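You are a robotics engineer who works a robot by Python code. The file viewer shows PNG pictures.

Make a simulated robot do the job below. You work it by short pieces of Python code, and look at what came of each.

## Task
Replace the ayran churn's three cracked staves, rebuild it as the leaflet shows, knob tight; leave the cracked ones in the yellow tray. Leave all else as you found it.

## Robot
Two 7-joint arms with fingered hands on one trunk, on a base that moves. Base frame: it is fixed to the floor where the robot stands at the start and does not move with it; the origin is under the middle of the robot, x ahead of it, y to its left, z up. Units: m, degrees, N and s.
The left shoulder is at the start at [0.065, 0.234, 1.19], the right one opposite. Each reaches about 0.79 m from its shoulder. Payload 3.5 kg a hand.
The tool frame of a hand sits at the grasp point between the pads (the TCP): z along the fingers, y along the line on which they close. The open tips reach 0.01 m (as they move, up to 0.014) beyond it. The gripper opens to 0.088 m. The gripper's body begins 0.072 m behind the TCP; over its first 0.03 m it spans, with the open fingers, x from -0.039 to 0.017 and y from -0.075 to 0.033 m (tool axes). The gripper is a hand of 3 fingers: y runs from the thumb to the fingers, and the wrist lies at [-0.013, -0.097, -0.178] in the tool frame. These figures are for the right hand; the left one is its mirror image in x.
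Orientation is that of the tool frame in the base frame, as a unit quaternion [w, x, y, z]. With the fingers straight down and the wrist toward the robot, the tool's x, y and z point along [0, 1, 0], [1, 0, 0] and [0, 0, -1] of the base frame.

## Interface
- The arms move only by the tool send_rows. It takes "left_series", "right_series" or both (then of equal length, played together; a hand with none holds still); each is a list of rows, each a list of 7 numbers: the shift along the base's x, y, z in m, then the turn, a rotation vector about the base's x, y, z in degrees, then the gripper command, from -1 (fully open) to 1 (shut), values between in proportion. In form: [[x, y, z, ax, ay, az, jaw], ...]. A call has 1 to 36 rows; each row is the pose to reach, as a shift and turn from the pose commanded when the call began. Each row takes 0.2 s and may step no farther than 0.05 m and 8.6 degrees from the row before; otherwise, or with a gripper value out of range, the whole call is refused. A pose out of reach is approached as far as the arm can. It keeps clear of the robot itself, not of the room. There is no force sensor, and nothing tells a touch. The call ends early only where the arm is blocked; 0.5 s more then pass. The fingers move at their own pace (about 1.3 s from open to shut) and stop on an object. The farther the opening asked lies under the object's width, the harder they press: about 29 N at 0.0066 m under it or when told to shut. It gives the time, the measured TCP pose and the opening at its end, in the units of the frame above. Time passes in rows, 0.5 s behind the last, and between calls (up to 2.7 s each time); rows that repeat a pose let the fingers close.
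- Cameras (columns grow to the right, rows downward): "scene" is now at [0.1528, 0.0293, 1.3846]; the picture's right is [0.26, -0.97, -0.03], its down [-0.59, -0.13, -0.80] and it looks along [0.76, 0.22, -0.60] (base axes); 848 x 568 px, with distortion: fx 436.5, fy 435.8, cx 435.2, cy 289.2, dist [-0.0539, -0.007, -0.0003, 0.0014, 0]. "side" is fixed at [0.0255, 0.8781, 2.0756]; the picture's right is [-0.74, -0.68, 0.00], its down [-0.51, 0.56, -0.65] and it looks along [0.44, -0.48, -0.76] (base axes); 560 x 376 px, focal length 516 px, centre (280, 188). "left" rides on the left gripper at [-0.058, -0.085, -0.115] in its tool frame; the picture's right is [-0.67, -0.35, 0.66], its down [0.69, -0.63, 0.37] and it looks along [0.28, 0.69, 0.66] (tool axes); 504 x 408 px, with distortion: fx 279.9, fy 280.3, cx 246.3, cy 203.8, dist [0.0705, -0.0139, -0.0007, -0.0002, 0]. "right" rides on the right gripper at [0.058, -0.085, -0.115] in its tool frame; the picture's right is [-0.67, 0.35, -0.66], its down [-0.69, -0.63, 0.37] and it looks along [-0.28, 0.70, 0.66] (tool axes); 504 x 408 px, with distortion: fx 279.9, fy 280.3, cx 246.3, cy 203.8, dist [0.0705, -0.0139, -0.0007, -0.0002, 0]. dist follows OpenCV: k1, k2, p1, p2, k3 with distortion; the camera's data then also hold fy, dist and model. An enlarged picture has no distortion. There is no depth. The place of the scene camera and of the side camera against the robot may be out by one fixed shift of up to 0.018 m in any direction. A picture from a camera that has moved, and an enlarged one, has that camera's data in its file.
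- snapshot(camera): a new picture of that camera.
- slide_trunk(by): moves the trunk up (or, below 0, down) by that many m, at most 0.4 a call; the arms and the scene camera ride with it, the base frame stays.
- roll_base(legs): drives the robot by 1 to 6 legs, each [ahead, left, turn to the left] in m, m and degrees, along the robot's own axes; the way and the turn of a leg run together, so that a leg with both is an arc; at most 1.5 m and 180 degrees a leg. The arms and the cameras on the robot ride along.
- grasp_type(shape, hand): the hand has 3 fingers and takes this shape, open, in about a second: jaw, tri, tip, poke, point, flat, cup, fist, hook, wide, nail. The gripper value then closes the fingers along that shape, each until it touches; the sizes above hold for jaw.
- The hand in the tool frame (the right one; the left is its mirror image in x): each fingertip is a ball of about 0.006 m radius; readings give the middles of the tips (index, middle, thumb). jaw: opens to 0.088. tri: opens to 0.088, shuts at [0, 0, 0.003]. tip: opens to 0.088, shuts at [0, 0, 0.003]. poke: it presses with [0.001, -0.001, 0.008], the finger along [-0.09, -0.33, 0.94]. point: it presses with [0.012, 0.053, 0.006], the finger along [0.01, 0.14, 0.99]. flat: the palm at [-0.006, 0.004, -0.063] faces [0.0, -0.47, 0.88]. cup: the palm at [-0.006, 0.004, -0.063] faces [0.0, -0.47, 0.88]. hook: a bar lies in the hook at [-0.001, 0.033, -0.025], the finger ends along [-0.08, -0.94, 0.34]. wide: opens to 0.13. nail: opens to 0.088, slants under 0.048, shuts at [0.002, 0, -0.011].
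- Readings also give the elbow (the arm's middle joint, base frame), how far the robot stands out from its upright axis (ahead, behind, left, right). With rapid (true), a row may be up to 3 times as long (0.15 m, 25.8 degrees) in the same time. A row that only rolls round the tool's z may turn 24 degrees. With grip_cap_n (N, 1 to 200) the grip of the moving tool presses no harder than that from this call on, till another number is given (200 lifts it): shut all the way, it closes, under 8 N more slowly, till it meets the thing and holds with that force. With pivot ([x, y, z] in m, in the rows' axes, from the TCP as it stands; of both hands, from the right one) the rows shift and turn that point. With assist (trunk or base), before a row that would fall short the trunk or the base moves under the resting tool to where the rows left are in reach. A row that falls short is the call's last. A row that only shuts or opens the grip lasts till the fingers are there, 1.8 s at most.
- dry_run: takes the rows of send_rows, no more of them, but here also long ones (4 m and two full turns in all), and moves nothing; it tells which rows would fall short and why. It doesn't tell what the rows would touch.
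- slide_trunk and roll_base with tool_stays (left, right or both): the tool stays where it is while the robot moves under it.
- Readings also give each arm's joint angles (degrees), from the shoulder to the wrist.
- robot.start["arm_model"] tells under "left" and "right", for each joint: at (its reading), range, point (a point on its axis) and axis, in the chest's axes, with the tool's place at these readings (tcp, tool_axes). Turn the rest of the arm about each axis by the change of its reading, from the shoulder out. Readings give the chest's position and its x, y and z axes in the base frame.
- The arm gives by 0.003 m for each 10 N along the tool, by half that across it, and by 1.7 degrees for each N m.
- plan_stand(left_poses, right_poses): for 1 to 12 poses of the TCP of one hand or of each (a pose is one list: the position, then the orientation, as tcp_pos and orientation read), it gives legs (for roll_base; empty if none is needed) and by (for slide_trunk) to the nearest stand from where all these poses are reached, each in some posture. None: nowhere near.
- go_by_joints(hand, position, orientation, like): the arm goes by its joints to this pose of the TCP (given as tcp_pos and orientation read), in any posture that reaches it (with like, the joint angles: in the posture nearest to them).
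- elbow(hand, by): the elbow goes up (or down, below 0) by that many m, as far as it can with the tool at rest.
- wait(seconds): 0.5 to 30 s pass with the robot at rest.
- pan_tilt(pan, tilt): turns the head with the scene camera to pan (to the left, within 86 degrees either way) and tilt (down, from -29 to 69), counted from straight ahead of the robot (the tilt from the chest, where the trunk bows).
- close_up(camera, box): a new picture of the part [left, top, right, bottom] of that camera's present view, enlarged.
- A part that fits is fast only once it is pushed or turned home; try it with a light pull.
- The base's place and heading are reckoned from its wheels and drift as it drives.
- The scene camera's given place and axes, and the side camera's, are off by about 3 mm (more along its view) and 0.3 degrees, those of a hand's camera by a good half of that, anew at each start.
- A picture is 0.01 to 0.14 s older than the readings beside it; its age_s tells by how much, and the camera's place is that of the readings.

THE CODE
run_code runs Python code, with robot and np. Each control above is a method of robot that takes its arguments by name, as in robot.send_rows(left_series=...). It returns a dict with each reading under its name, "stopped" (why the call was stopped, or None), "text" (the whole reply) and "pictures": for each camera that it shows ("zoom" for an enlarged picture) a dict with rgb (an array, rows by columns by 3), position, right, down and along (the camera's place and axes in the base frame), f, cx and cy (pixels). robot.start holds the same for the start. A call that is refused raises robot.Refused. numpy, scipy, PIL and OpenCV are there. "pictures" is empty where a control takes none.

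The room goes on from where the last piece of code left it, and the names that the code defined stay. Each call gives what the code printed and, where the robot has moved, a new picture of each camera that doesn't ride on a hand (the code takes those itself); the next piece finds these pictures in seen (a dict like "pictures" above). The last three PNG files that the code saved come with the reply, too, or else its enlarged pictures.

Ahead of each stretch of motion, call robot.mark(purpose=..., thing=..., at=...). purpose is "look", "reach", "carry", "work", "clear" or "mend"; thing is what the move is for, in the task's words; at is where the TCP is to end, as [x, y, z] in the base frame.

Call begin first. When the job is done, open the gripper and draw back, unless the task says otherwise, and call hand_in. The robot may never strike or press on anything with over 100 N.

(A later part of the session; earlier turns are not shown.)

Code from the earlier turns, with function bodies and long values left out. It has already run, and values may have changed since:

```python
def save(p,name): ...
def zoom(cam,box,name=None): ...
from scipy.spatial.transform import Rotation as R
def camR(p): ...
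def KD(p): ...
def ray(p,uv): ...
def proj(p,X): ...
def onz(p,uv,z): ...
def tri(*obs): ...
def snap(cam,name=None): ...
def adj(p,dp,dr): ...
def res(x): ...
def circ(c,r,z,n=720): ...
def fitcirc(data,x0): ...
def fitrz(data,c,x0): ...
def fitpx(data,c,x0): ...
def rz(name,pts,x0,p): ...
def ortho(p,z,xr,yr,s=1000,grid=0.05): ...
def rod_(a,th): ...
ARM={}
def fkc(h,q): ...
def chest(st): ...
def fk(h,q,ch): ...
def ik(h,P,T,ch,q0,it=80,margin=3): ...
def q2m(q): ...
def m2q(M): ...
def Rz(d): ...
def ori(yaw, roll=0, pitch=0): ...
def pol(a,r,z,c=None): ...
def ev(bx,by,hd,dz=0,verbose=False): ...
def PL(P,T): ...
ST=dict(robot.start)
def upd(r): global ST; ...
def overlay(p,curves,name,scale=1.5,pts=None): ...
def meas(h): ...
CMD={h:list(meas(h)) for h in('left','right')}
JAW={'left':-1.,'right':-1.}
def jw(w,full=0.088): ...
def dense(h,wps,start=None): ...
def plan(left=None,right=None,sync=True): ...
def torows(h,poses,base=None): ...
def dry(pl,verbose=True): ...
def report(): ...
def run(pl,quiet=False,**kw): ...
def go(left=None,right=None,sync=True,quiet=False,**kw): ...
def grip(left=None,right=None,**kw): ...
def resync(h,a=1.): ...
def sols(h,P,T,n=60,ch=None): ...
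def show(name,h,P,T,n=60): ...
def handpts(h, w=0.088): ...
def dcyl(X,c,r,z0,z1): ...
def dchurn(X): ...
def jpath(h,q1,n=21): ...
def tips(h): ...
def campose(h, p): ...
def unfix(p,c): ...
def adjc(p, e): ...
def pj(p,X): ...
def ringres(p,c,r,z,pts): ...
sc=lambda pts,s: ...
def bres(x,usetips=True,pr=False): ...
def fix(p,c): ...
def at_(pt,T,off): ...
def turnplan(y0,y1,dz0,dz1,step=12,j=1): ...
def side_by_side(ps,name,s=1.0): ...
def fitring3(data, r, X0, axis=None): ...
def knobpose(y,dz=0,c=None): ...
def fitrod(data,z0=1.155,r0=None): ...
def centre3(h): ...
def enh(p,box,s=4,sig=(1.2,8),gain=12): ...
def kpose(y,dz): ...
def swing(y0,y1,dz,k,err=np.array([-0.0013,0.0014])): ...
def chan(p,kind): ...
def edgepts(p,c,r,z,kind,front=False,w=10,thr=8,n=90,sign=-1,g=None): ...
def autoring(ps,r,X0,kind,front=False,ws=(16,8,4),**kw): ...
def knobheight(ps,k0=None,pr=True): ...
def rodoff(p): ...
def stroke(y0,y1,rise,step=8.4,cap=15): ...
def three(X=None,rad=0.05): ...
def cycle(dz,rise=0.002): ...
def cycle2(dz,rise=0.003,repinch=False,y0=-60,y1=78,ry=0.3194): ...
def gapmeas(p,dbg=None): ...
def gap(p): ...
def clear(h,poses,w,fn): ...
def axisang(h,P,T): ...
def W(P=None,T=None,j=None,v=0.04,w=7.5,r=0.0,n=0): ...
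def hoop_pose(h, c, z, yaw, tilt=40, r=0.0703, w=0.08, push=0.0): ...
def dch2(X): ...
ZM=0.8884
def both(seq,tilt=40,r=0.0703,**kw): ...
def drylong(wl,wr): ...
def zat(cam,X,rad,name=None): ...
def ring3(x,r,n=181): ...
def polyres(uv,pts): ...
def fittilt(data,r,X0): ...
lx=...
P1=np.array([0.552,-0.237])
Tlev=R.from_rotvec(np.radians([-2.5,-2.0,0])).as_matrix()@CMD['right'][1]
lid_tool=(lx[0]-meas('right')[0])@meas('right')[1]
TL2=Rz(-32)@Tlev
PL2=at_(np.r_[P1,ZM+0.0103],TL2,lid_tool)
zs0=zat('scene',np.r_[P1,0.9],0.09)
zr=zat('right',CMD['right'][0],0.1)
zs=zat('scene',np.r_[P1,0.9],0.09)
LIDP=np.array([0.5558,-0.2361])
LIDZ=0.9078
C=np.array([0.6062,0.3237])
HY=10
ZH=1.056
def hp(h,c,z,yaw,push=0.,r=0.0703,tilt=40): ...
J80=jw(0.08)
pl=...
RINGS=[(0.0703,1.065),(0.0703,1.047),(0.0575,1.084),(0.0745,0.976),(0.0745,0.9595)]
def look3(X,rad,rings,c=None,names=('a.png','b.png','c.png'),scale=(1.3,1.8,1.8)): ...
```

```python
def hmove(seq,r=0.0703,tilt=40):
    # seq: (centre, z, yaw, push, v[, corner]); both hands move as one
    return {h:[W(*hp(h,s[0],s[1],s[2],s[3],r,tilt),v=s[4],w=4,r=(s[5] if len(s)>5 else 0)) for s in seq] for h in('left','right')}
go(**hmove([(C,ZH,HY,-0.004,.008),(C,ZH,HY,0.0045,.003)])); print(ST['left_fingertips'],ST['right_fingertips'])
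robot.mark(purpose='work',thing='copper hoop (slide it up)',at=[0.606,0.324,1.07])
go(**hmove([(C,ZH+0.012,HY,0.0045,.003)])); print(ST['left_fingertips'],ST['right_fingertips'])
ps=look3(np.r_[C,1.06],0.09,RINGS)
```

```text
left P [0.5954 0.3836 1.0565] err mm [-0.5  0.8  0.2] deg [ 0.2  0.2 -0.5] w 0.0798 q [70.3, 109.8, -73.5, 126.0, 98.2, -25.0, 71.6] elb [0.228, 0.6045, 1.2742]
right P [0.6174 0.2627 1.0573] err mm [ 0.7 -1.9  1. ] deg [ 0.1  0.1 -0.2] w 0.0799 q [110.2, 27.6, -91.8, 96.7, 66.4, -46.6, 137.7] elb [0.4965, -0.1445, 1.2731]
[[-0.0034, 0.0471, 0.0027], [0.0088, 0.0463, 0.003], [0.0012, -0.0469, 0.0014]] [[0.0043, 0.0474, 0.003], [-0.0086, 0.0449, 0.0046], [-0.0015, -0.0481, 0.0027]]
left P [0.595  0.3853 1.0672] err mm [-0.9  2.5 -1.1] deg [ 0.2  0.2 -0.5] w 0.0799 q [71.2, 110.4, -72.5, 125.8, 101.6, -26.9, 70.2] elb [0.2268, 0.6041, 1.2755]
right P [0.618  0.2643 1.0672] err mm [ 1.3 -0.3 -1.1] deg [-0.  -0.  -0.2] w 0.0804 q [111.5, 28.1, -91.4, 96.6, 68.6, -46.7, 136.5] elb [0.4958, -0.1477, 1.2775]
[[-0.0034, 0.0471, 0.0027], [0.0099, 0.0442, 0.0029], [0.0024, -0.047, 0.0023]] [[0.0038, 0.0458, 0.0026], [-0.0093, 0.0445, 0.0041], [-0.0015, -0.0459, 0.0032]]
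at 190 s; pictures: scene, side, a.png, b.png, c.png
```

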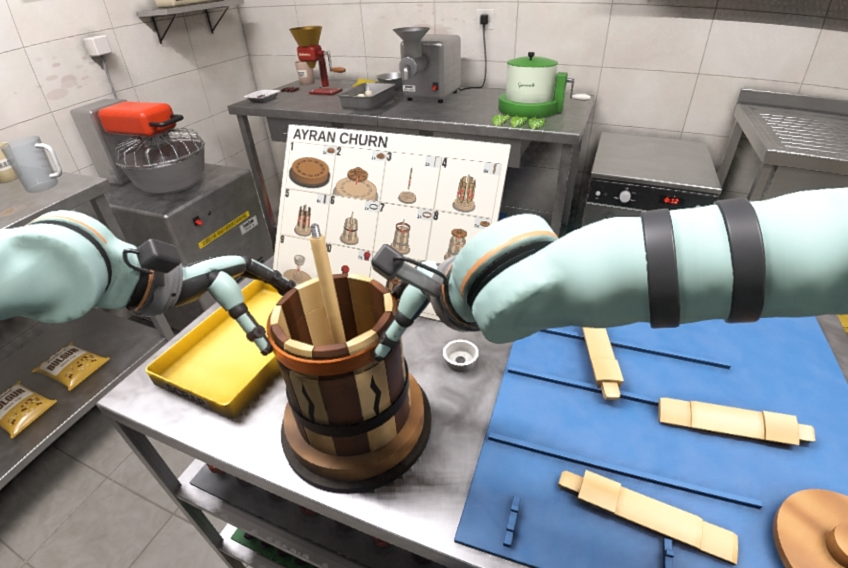

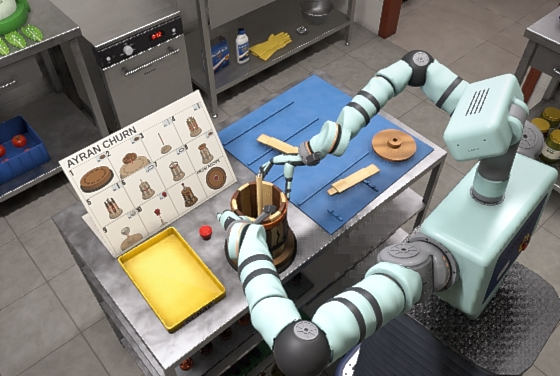

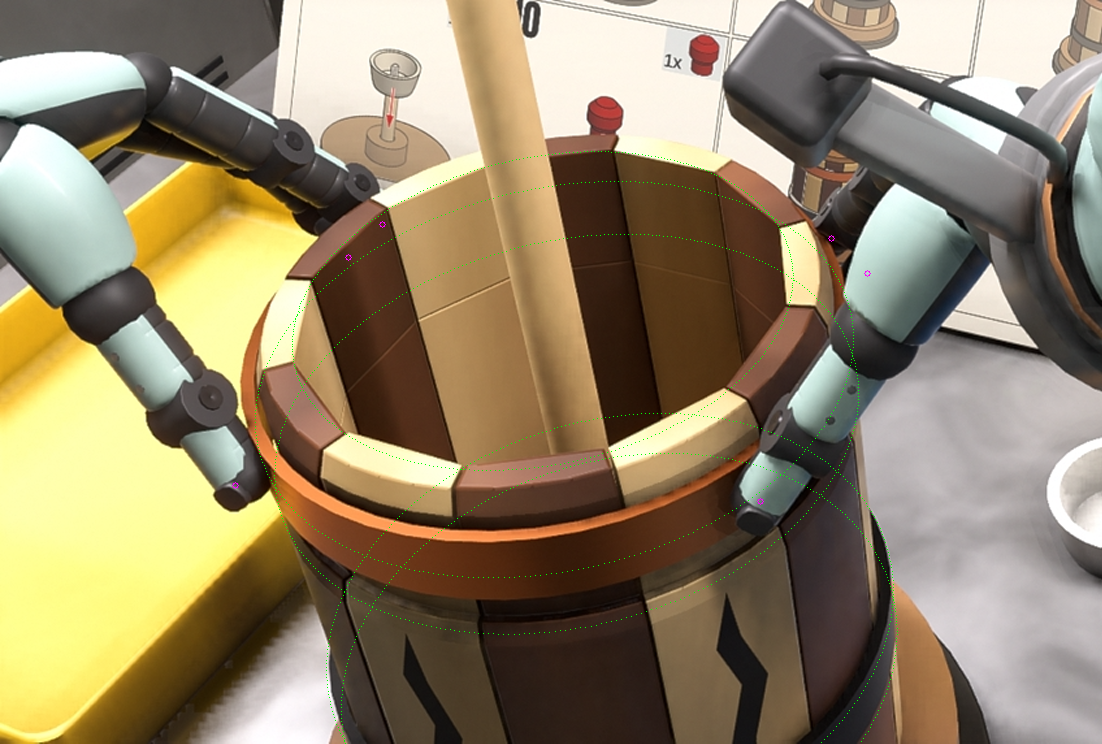

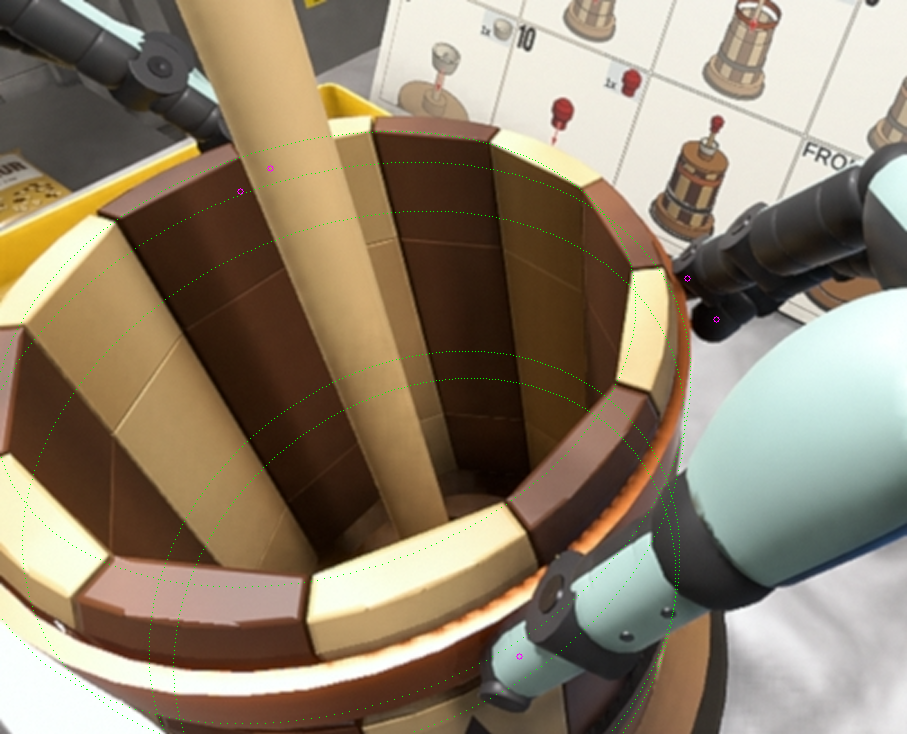

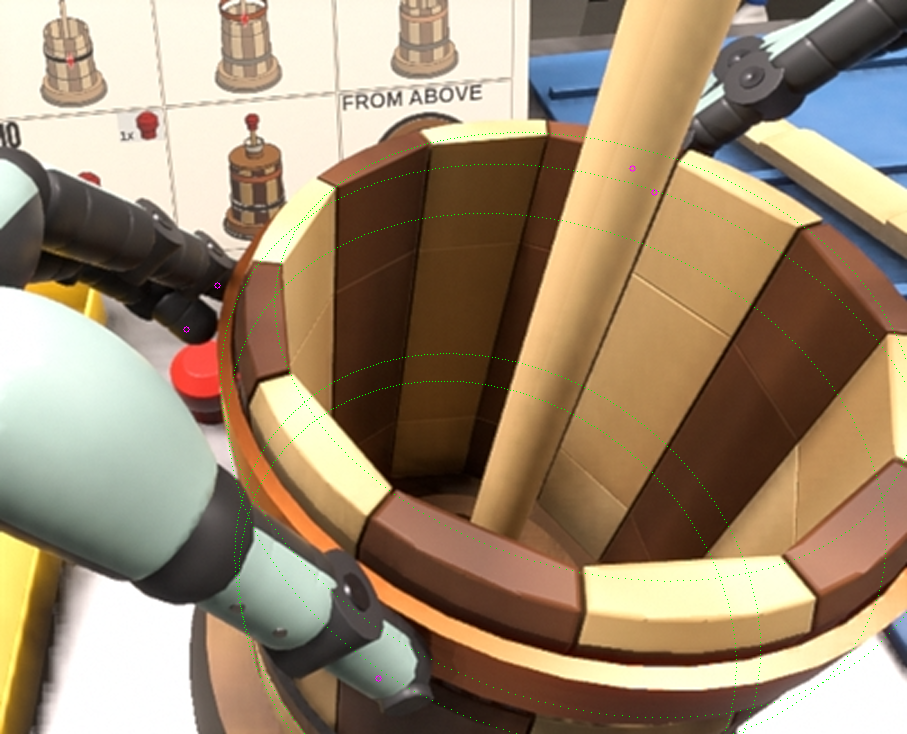

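```python
HS=dict(c=C.copy(),z=ZH+0.012,yaw=HY,push=0.0045,r=0.0703,tilt=40,rv=np.zeros(3))
def hplan(seq):
    # seq: dicts with any of c,z,yaw,push,rv, and v (m a row), k (corner); planned in the hoop's own frame
    CMD['hoop']=[np.r_[HS['c'],HS['z']],R.from_rotvec(HS['rv']).as_matrix()@Rz(HS['yaw'])]; JAW['hoop']=HS['push']; s=dict(HS); wps=[]
    for q in seq:
        s.update({k:v for k,v in q.items() if k in HS}); wps.append(W(np.r_[s['c'],s['z']],R.from_rotvec(s['rv']).as_matrix()@Rz(s['yaw']),s['push'],v=q.get('v',.02),w=3,r=q.get('k',0),n=q.get('n',0)))
    f,t=dense('hoop',wps); n=int(np.ceil(t-1e-6)); out={'left':[],'right':[]}
    for i in range(n):
        p,M,pu=f(t*(i+1)/n)
        for h in out:
            P,T=hoop_pose(h,np.zeros(2),0,0,HS['tilt'],HS['r'],0.08,pu); out[h].append((p+M@P,M@T,J80))
    return out,s
def hgo(seq,check=True,**kw):
    pl,s=hplan(seq)
    if check:
        r=dry(pl,False)
        if 'every row is in reach' not in r['text']: print(r['text']); raise RuntimeError('not in reach')
    run(pl,**kw); HS.update(s); d=meas('left')[0]-meas('right')[0]; d0=CMD['left'][0]-CMD['right'][0]
    print('squeeze mm',round((np.linalg.norm(d)-np.linalg.norm(d0))*1000,1),ST['left_width'],ST['right_width'])
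robot.mark(purpose='carry',thing='copper hoop',at=[0.556,-0.236,0.917])
seq=[dict(z=1.095,push=0.007,v=.007),dict(z=1.215,v=.02)]
seq2=[dict(c=np.array([0.62,0.10]),z=1.2,yaw=0,v=.025,k=.06),dict(c=np.array([0.585,-0.19]),z=1.0,yaw=-18,v=.025,k=.06),dict(c=LIDP,z=0.96,yaw=-23,v=.018,k=.02),dict(z=LIDZ+0.009+0.012,v=.01)]
dry(hplan(seq+seq2)[0])
hgo(seq)
zs=zat('scene',[*C,1.2],0.1,'a.png')
```

```text
dry 40 rows: every row is in reach
left fingertips at the last pose, as now bent (base frame): [[0.621, -0.204, 0.929], [0.621, -0.194, 0.92], [0.535, -0.166, 0.928]]
right fingertips at the last pose, as now bent (base frame): [[0.577, -0.305, 0.928], [0.571, -0.312, 0.919], [0.492, -0.269, 0.927]]
left P [0.5985 0.3832 1.2137] err mm [ 2.2  2.8 -1.6] deg [ 0.2  0.5 -0.4] w 0.0785 q [84.1, 110.7, -57.4, 116.4, 129.2, -57.3, 72.8] elb [0.2246, 0.6009, 1.2907]
right P [0.6176 0.2649 1.2158] err mm [ 1.3 -2.1  0.5] deg [-0.1 -0.  -0. ] w 0.0785 q [126.2, 32.8, -85.8, 88.7, 100.7, -51.5, 116.6] elb [0.4598, -0.1476, 1.357]
squeeze mm 4.8 0.0785 0.0785
at 192 s; pictures: scene, side, a.png
```

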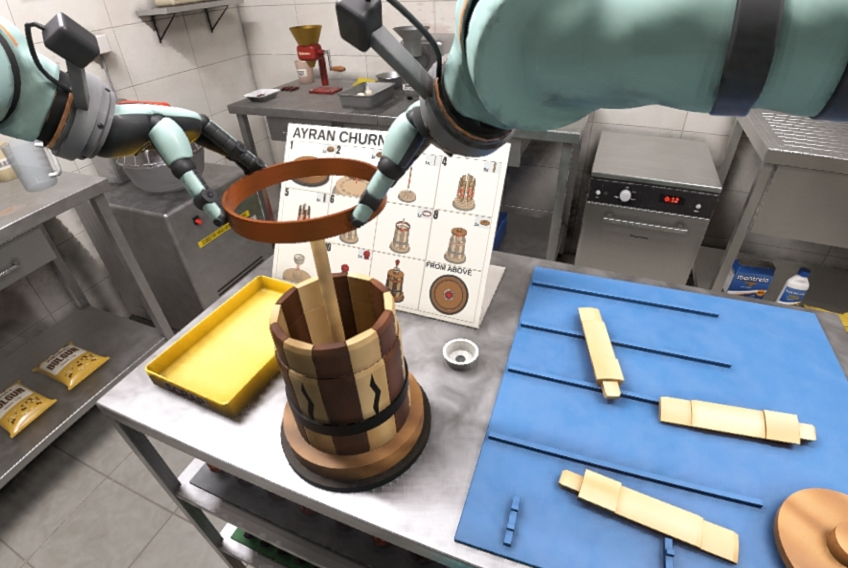

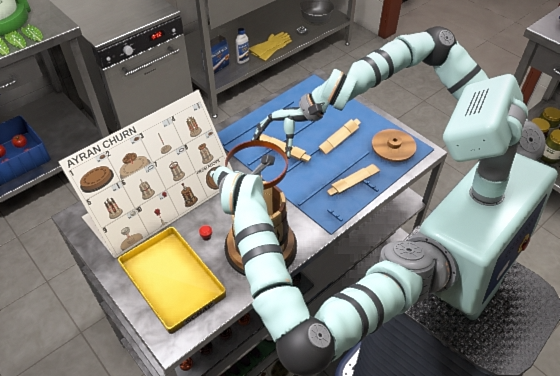

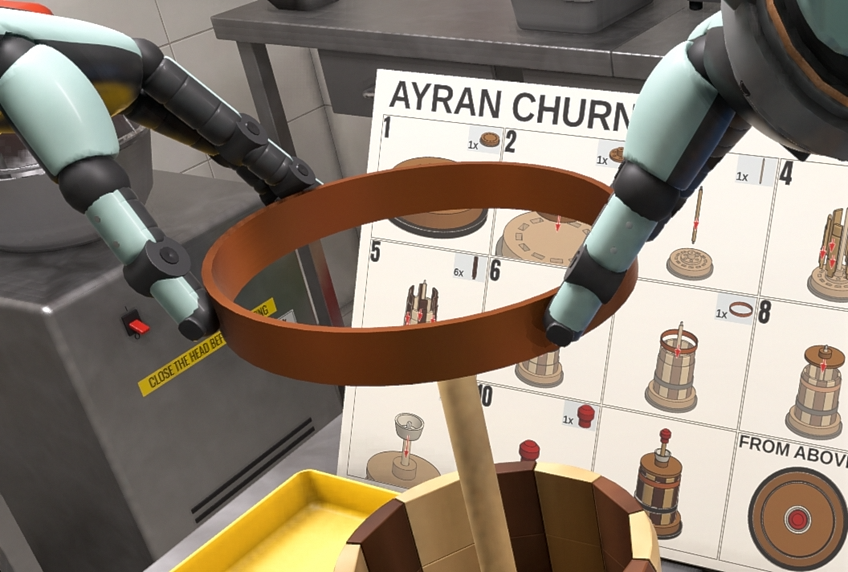

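```python
seq2=[dict(c=np.array([0.62,0.10]),z=1.22,yaw=0,v=.025,k=.06),dict(c=np.array([0.585,-0.19]),z=1.02,yaw=-18,v=.025,k=.06),dict(c=LIDP,z=0.965,yaw=-23,v=.018,k=.02),dict(z=LIDZ+0.009+0.012,v=.012)]
hgo(seq2)
ps=look3(np.r_[LIDP,0.92],0.1,[(0.0695,LIDZ),(0.0703,HS['z']+.009),(0.0703,HS['z']-.009)],LIDP,scale=(1,1.6,1.6))
zd=zat('side',np.r_[LIDP,0.92],0.1,'a.png')
```

```text
left P [ 0.5815 -0.1844  0.9306] err mm [ 3.1 -1.2  1.5] deg [ 0.3 -0.2  0. ] w 0.0792 q [85.8, 7.7, -80.8, 77.5, 56.1, -44.2, 111.3] elb [0.4925, 0.2492, 1.1108]
right P [ 0.5343 -0.2924  0.928 ] err mm [ 0.9 -3.3 -1.1] deg [ 0.1  0.1 -0.1] w 0.0817 q [111.7, 114.4, -147.6, 127.5, -15.1, -14.7, 165.0] elb [0.2009, -0.4479, 1.2522]
squeeze mm 2.8 0.0792 0.0817
at 199 s; pictures: scene, side, b.png, c.png, a.png
```

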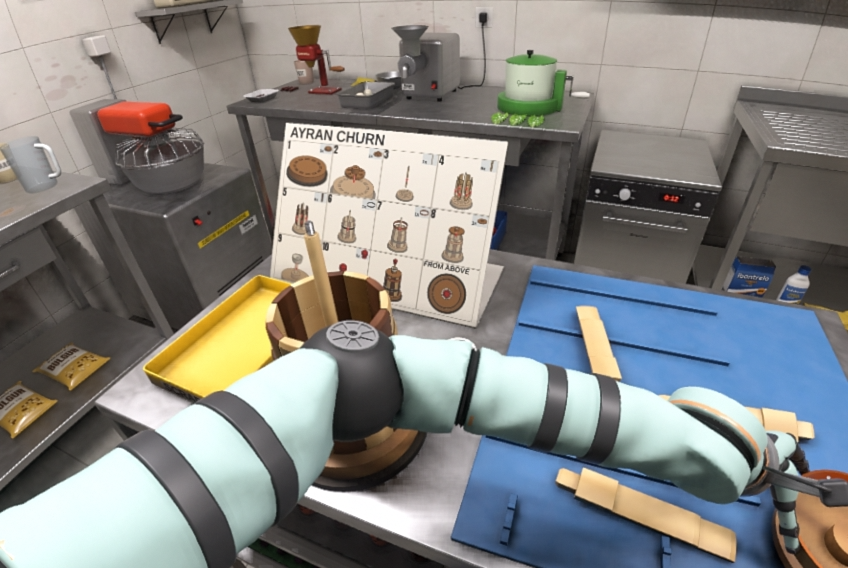

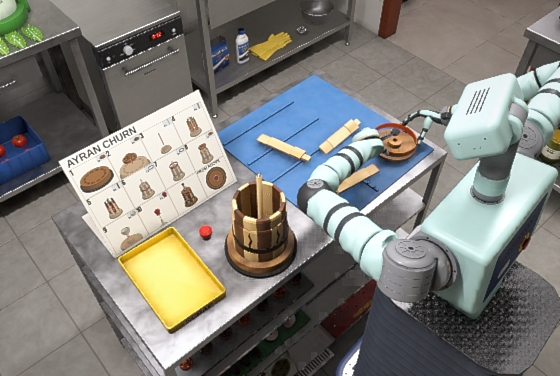

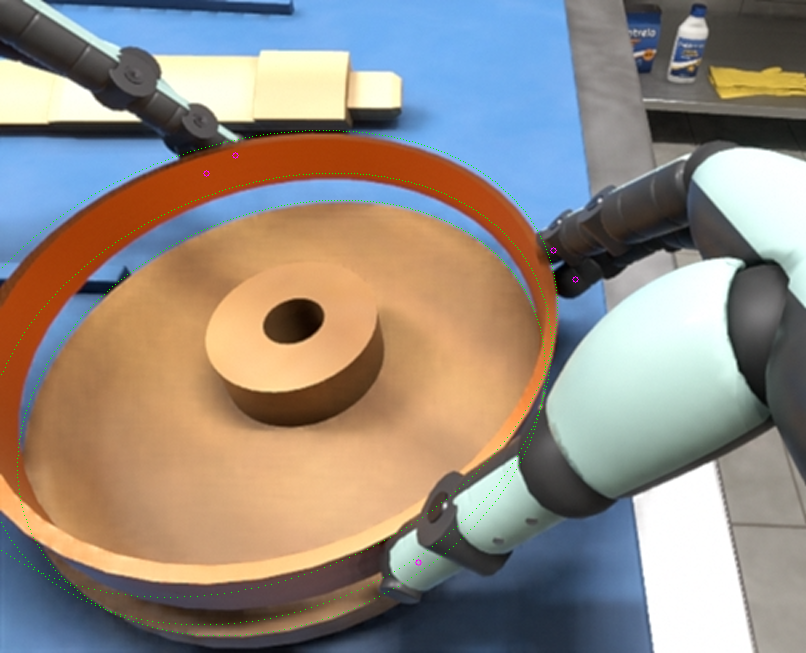

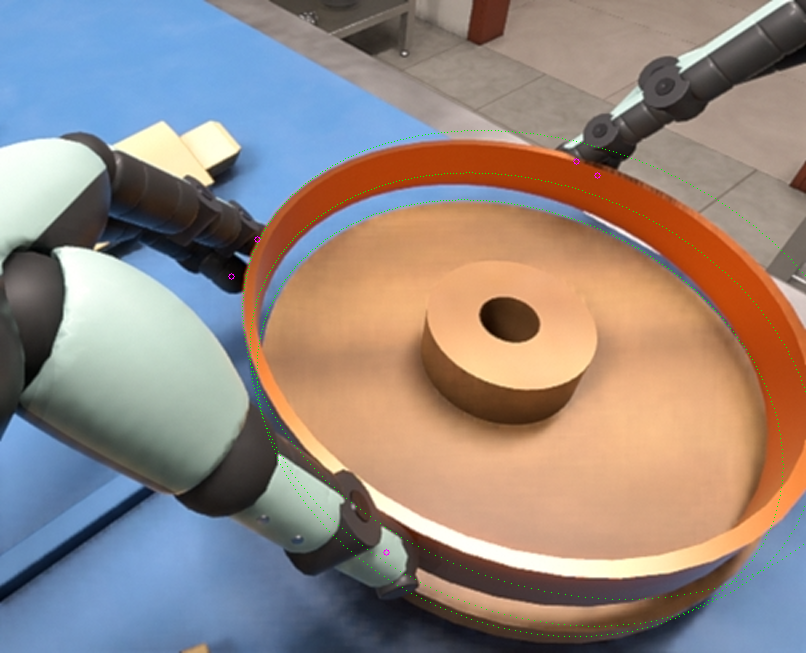

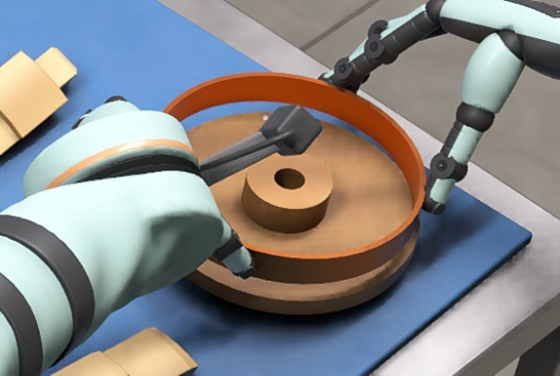

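```python
hgo([dict(z=LIDZ+0.009+0.001,v=.004)])
ps=look3(np.r_[LIDP,0.92],0.1,[(0.0695,LIDZ),(0.0703,LIDZ+.018)],LIDP,scale=(1,1.6,1.6))
```

```text
right hand would fall short: row 3 (row 3: joint 3, 7 at its end (1 is at the shoulder); short by 0.005 m and 0.0 degrees; another posture of the arm reaches the last pose; with assist the robot looks for a place from which the rows are in reach)
left fingertips at the last pose, as now bent (base frame): [[0.622, -0.204, 0.917], [0.621, -0.194, 0.909], [0.534, -0.165, 0.916]]
right fingertips at the last pose, as now bent (base frame): [[0.578, -0.306, 0.916], [0.572, -0.312, 0.908], [0.491, -0.269, 0.917]]
Traceback (most recent call last):
  File "code78", line 2, in <module>
    hgo([dict(z=LIDZ+0.009+0.001,v=.004)])
    ~~~^^^^^^^^^^^^^^^^^^^^^^^^^^^^^^^^^^^
  File "code76", line 18, in hgo
    if 'every row is in reach' not in r['text']: print(r['text']); raise RuntimeError('not in reach')
                                                                   ^^^^^^^^^^^^^^^^^^^^^^^^^^^^^^^^^^
RuntimeError: not in reach
at 199 s; pictures: scene, side
```

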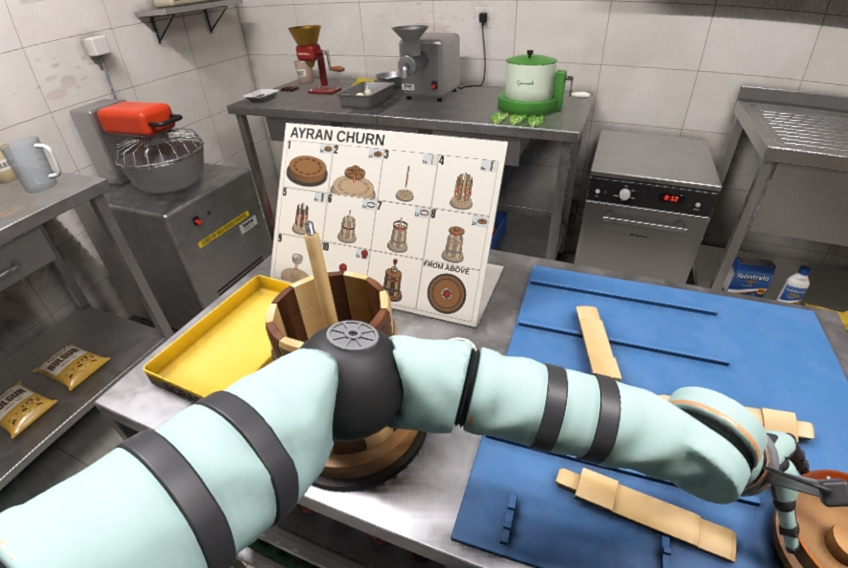

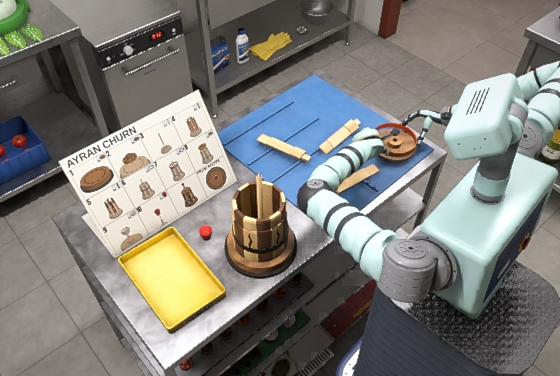

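```python
def selfmotion(h,P,T,steps=40,ds=0.08,q0=None):
    ch=chest(ST); a=ARM[h]; old=a['rng'].copy(); a['rng']=np.radians([[-400,400]]*7); res=[]
    qs=np.radians(ST[h+'_joint angles'] if q0 is None else q0)
    try:
        qs,e=ik(h,P,T,ch,qs)
        for sg in(1,-1):
            q=qs.copy(); prev=None; o=[]
            for i in range(steps):
                p,Tt,pts,axs=fk(h,q,ch); J=np.r_[np.cross(axs,p-pts).T,axs.T]; n=np.linalg.svd(J)[2][-1]
                n=n*sg*np.sign(n[2]) if prev is None else n*np.sign(n@prev); prev=n
                o.append((np.degrees(q),pts[3])); q,e=ik(h,P,T,ch,q+ds*n)
            res=o[::-1]+res if sg==1 else res+o[1:]
    finally: a['rng']=old
    return res
for q,e in selfmotion('right',*CMD['right'],steps=24,ds=0.15)[::3]: print(np.round(q).astype(int),np.round(e,2))
for y in(-28,-25,-20,-17,-14,-10):
    print(y,dry(hplan([dict(z=LIDZ+0.01,yaw=y,v=.004),dict(push=-0.012,v=.004,n=2)])[0],False)['text'].split('\n')[0][:150])
```

```text
[-23 118 -15 127 -35 -22 203] [ 0.24 -0.43  1.29]
[ -8 115 -28 128 -27 -19 190] [ 0.22 -0.44  1.27]
[ 10 113 -45 129 -23 -18 184] [ 0.22 -0.45  1.27]
[ 28 113 -63 129 -21 -17 180] [ 0.21 -0.45  1.27]
[ 46 113 -81 130 -20 -17 177] [ 0.21 -0.45  1.26]
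[ 64 113 -99 130 -19 -17 175] [ 0.21 -0.45  1.26]
[  82  113 -117  129  -18  -16  172] [ 0.21 -0.45  1.26]
[  99  113 -135  129  -16  -16  168] [ 0.21 -0.45  1.26]
[ 117  115 -152  128  -11  -15  161] [ 0.2  -0.45  1.25]
[ 129  117 -163  127    1  -15  147] [ 0.19 -0.45  1.24]
[ 136  121 -167  126   17  -15  129] [ 0.18 -0.45  1.22]
[ 140  126 -169  126   33  -17  110] [ 0.17 -0.45  1.21]
[ 144  132 -169  126   50  -22   92] [ 0.15 -0.45  1.18]
[ 149  142 -168  126   64  -31   77] [ 0.13 -0.44  1.13]
[ 155  156 -164  125   73  -46   67] [ 0.11 -0.41  1.07]
[ 162  171 -158  125   78  -64   61] [ 0.11 -0.36  1.01]
-28 every row is in reach
-25 right hand would fall short: row 3 (row 3: joint 3, 7 at its end (1 is at the shoulder); short by 0.004 m and 1.0 degrees; another posture of the arm 
-20 right hand would fall short: row 2, 3, 4, 5 (row 2: joint 3, 7 at its end (1 is at the shoulder); short by 0.004 m and 1.0 degrees; another posture of
-17 right hand would fall short: row 2, 3, 4, 5 (row 2: joint 3, 7 at its end (1 is at the shoulder); short by 0.005 m and 2.0 degrees; another posture of
-14 right hand would fall short: row 2, 3, 4, 5 (row 2: joint 3, 7 at its end (1 is at the shoulder); short by 0.006 m and 3.0 degrees; another posture of
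-10 right hand would fall short: row 2, 3, 4, 5, 6, 7 (row 2: joint 3, 7 at its end (1 is at the shoulder); short by 0.004 m and 2.0 degrees; another post
at 199 s; pictures: scene, side
```

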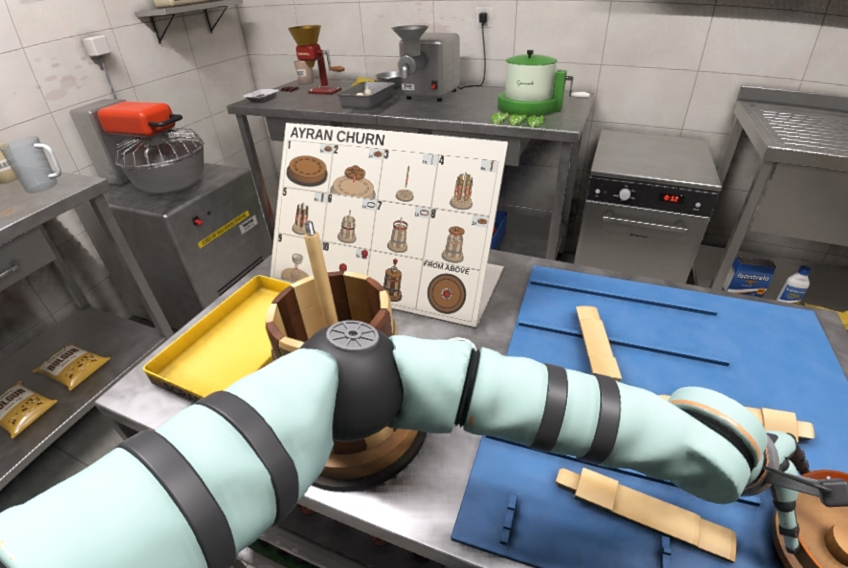

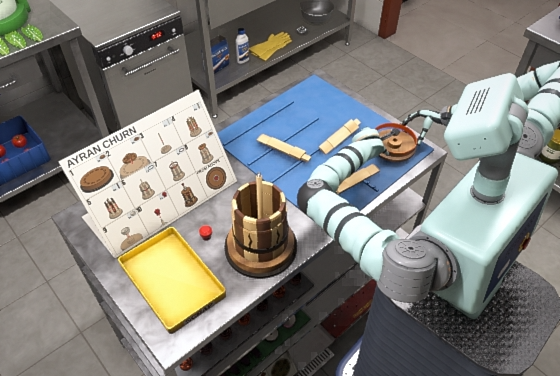

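```python
def setdown(tr,yaw=-23,n=4):
    out={'left':[],'right':[]}
    for i in range(n):
        s=(i+1)/n; z=HS['z']+(LIDZ+0.0105-HS['z'])*s; y=HS['yaw']+(yaw-HS['yaw'])*s
        out['left'].append(hp('left',LIDP,z,y,0.007)+(J80,)); out['right'].append(hp('right',LIDP,z,y,0.007,tilt=40+(tr-40)*s)+(J80,))
    rel={'left':[hp('left',LIDP,z+.002*k,yaw,pu)+(J80,) for k,pu in enumerate((0.002,-0.003,-0.009))],'right':[hp('right',LIDP,z+.002*k,yaw,pu,tilt=tr)+(J80,) for k,pu in enumerate((0.002,-0.003,-0.009))]}
    return out,rel
for tr in(30,33,36,44,48):
    a,b=setdown(tr); print(tr,dry({h:a[h]+b[h] for h in a},False)['text'].split('\n')[0][:150])
```

```text
30 every row is in reach
33 every row is in reach
36 every row is in reach
44 right hand would fall short: row 2, 3, 4, 5, 6, 7 (row 2: joint 3, 7 at its end (1 is at the shoulder); short by 0.004 m and 1.0 degrees; another post
48 right hand would fall short: row 2, 3, 4, 5, 6, 7 (row 2: joint 3, 7 at its end (1 is at the shoulder); short by 0.005 m and 3.0 degrees; another post
at 199 s; pictures: scene, side
```

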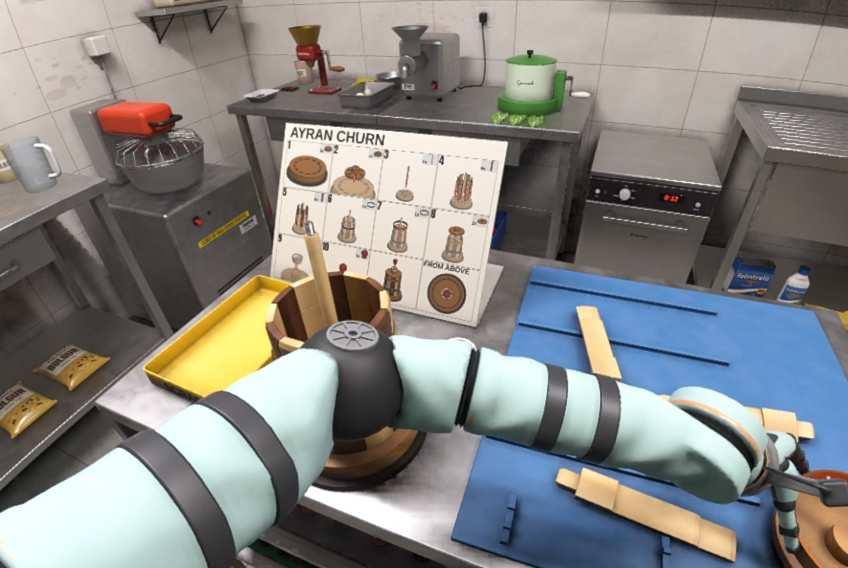

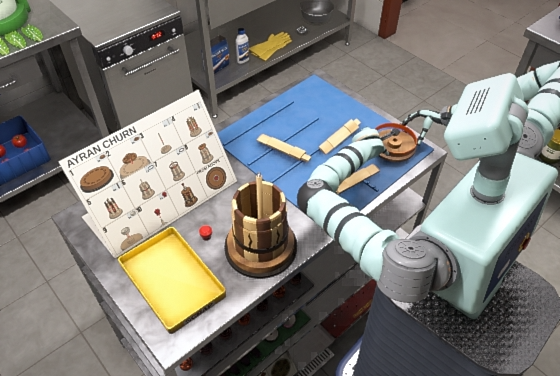

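```python
a,b=setdown(35); run(a)
robot.mark(purpose='clear',thing='copper hoop',at=[0.556,-0.236,0.925])
run(b)
ps=look3(np.r_[LIDP,0.92],0.1,[(0.0695,LIDZ),(0.0703,LIDZ+.018)],LIDP,scale=(1,1.6,1.6))
```

```text
left P [ 0.5807 -0.1827  0.9186] err mm [ 2.3  0.5 -0. ] deg [ 0.2 -0.4 -0.1] w 0.0793 q [84.4, 7.1, -81.2, 76.5, 54.5, -43.4, 111.0] elb [0.4863, 0.2439, 1.103]
right P [ 0.5329 -0.2919  0.9172] err mm [-0.5 -2.8 -1.7] deg [-0.1  0.1 -0.1] w 0.079 q [108.6, 111.7, -144.9, 128.6, -2.2, -20.2, 154.2] elb [0.2121, -0.448, 1.2597]
left P [ 0.5856 -0.1677  0.924 ] err mm [1.  0.7 1.4] deg [ 0.3 -0.2 -0.1] w 0.0791 q [84.1, 10.1, -80.9, 79.5, 55.3, -43.5, 110.4] elb [0.4926, 0.26, 1.1077]
right P [ 0.526  -0.3033  0.921 ] err mm [-1.2  0.5 -1.9] deg [-0.1  0.1 -0.1] w 0.0815 q [105.8, 115.9, -140.8, 128.6, 5.1, -16.7, 143.1] elb [0.1924, -0.4495, 1.2541]
at 202 s; pictures: scene, side, a.png, b.png, c.png
```

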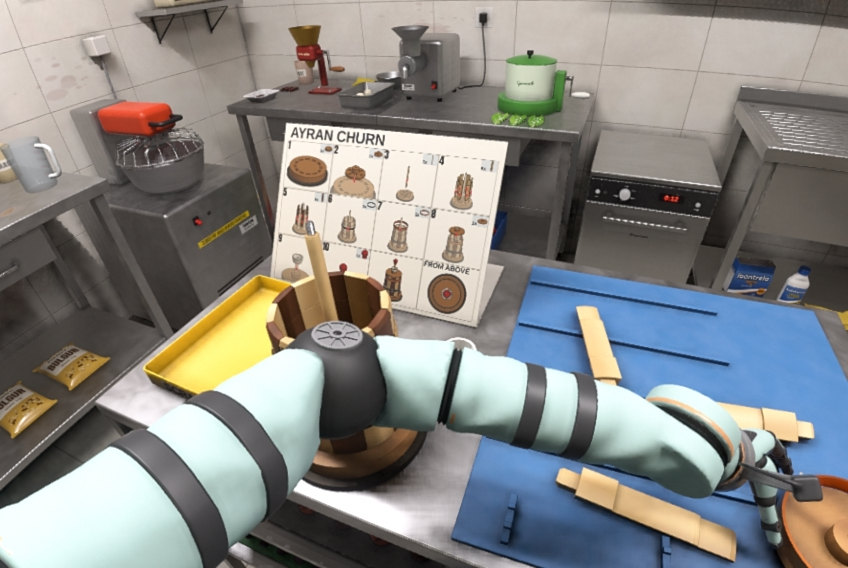

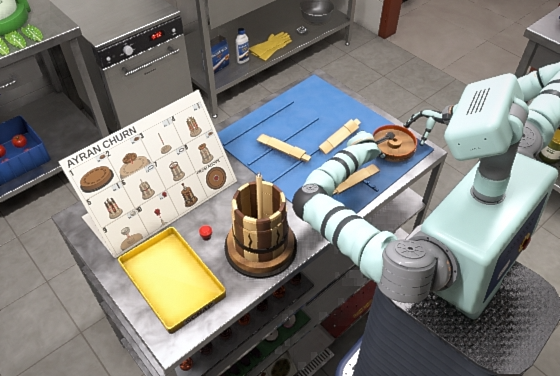

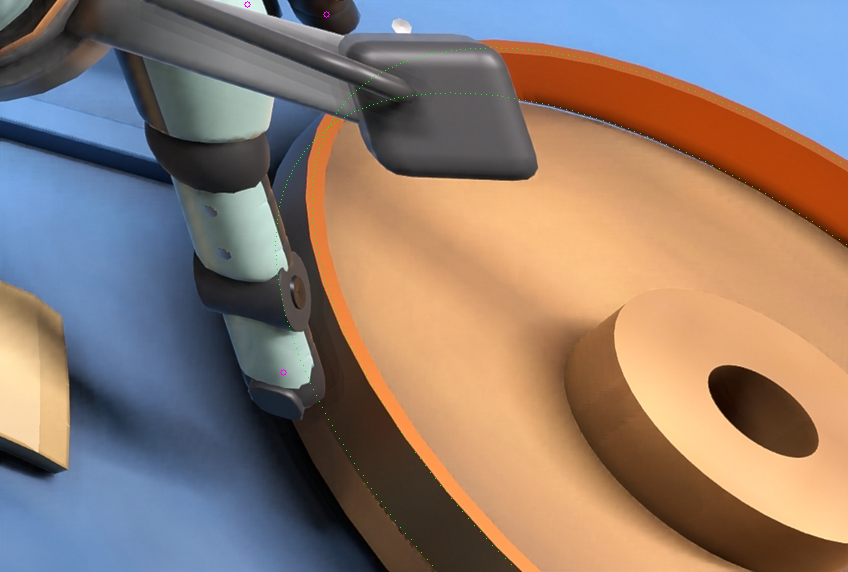

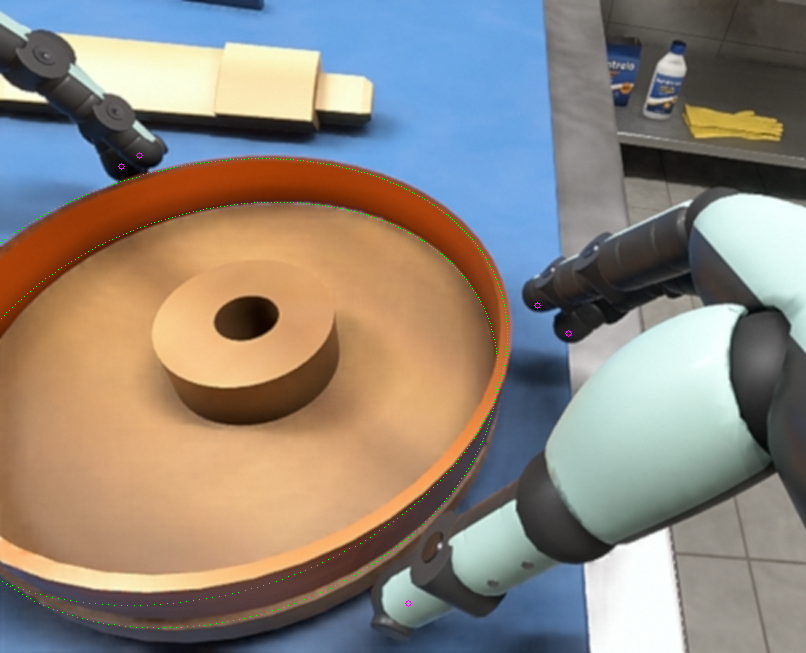

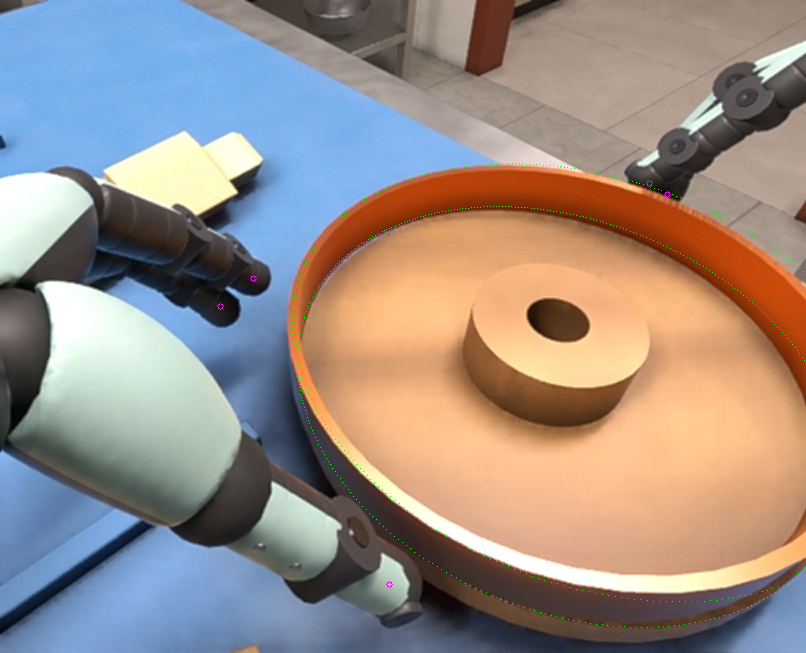

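```python
ps_cop=ps
def simarm(h,poses,fn=None):
    fn=fn or dch2; q=np.radians(ST[h+'_joint angles']); ch=chest(ST); out=[]
    for P,T,j in poses:
        q,e=ik(h,P,T,ch,q,margin=1); pts=fk(h,q,ch)[2]; t=np.linspace(0,1,12)[:,None]
        X=np.r_[pts[3]+(pts[5]-pts[3])*t,pts[1]+(pts[3]-pts[1])*t]; out.append(float((fn(X)-0.045).min()))
    return round(min(out),3),np.round(np.degrees(q))
RB=0.0745; ZB=0.9688
def hb(h,c,z,yaw,push): return hp(h,c,z,yaw,push,RB)
robot.mark(purpose='reach',thing='black hoop',at=[0.606,0.324,0.969])
pl=plan(left=[W(*hp('left',(0.57,-0.21),1.02,-20,-0.012),v=.03,r=.04),W(*hb('left',(0.61,0.10),1.225,0,0),r=.06),W(*hb('left',C,1.22,HY,-0.035),r=.05),W(*hb('left',C,1.03,HY,-0.035),r=.03),W(*hb('left',C,ZB+0.006,HY,-0.016),v=.02)],
        right=[W(*hp('right',(0.57,-0.225),1.0,-20,-0.012,tilt=35),v=.03,r=.04),W(*hb('right',(0.62,0.0),1.06,0,0),v=.025,r=.08),W(*hb('right',C,1.01,HY,-0.07),v=.025,r=.03),W(*hb('right',C,ZB+0.006,HY,-0.016),v=.02)])
dry(pl); print([(min(clear(h,[q],0.08,dch2) for q in pl[h]),simarm(h,pl[h])) for h in pl])
```

```text
dry 27 rows: every row is in reach
left fingertips at the last pose, as now bent (base frame): [[0.637, 0.412, 0.975], [0.635, 0.423, 0.966], [0.546, 0.397, 0.975]]
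right fingertips at the last pose, as now bent (base frame): [[0.665, 0.251, 0.974], [0.667, 0.241, 0.965], [0.575, 0.236, 0.974]]
[(0.017, (0.023, array([ 67., 106., -87., 121.,  87.,  -9.,  65.]))), (0.017, (0.118, array([ 94.,  27., -88.,  96.,  54., -49., 136.])))]
at 202 s; pictures: scene, side
```

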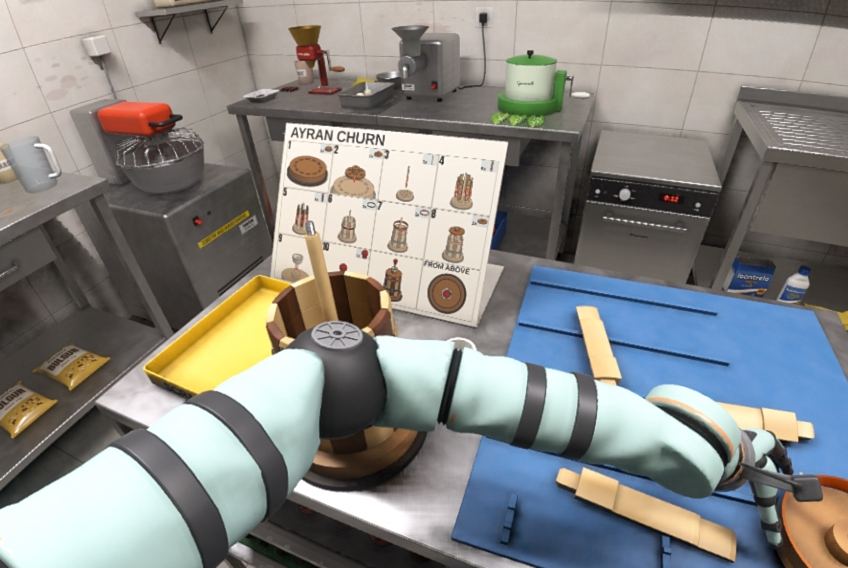

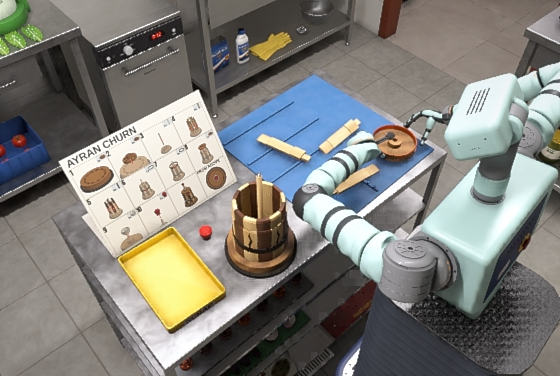

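```python
run(pl)
RINGS=[(0.0745,0.9765),(0.0745,0.9595),(0.0737,0.919),(0.0575,1.084)]
ps=look3(np.r_[C,0.97],0.1,RINGS)
```

```text
left P [0.5906 0.4109 0.9769] err mm [-0.8  2.8  1.8] deg [ 0.4 -0.1 -0.4] w 0.0792 q [63.2, 106.8, -81.5, 122.3, 84.6, -10.6, 68.6] elb [0.2397, 0.6115, 1.2509]
right P [0.6222 0.2399 0.9738] err mm [ 1.   0.6 -1.3] deg [-0.  -0.2 -0.1] w 0.0815 q [89.4, 27.2, -82.3, 97.9, 54.2, -54.2, 132.3] elb [0.5053, -0.1764, 1.1587]
at 208 s; pictures: scene, side, a.png, b.png, c.png
```

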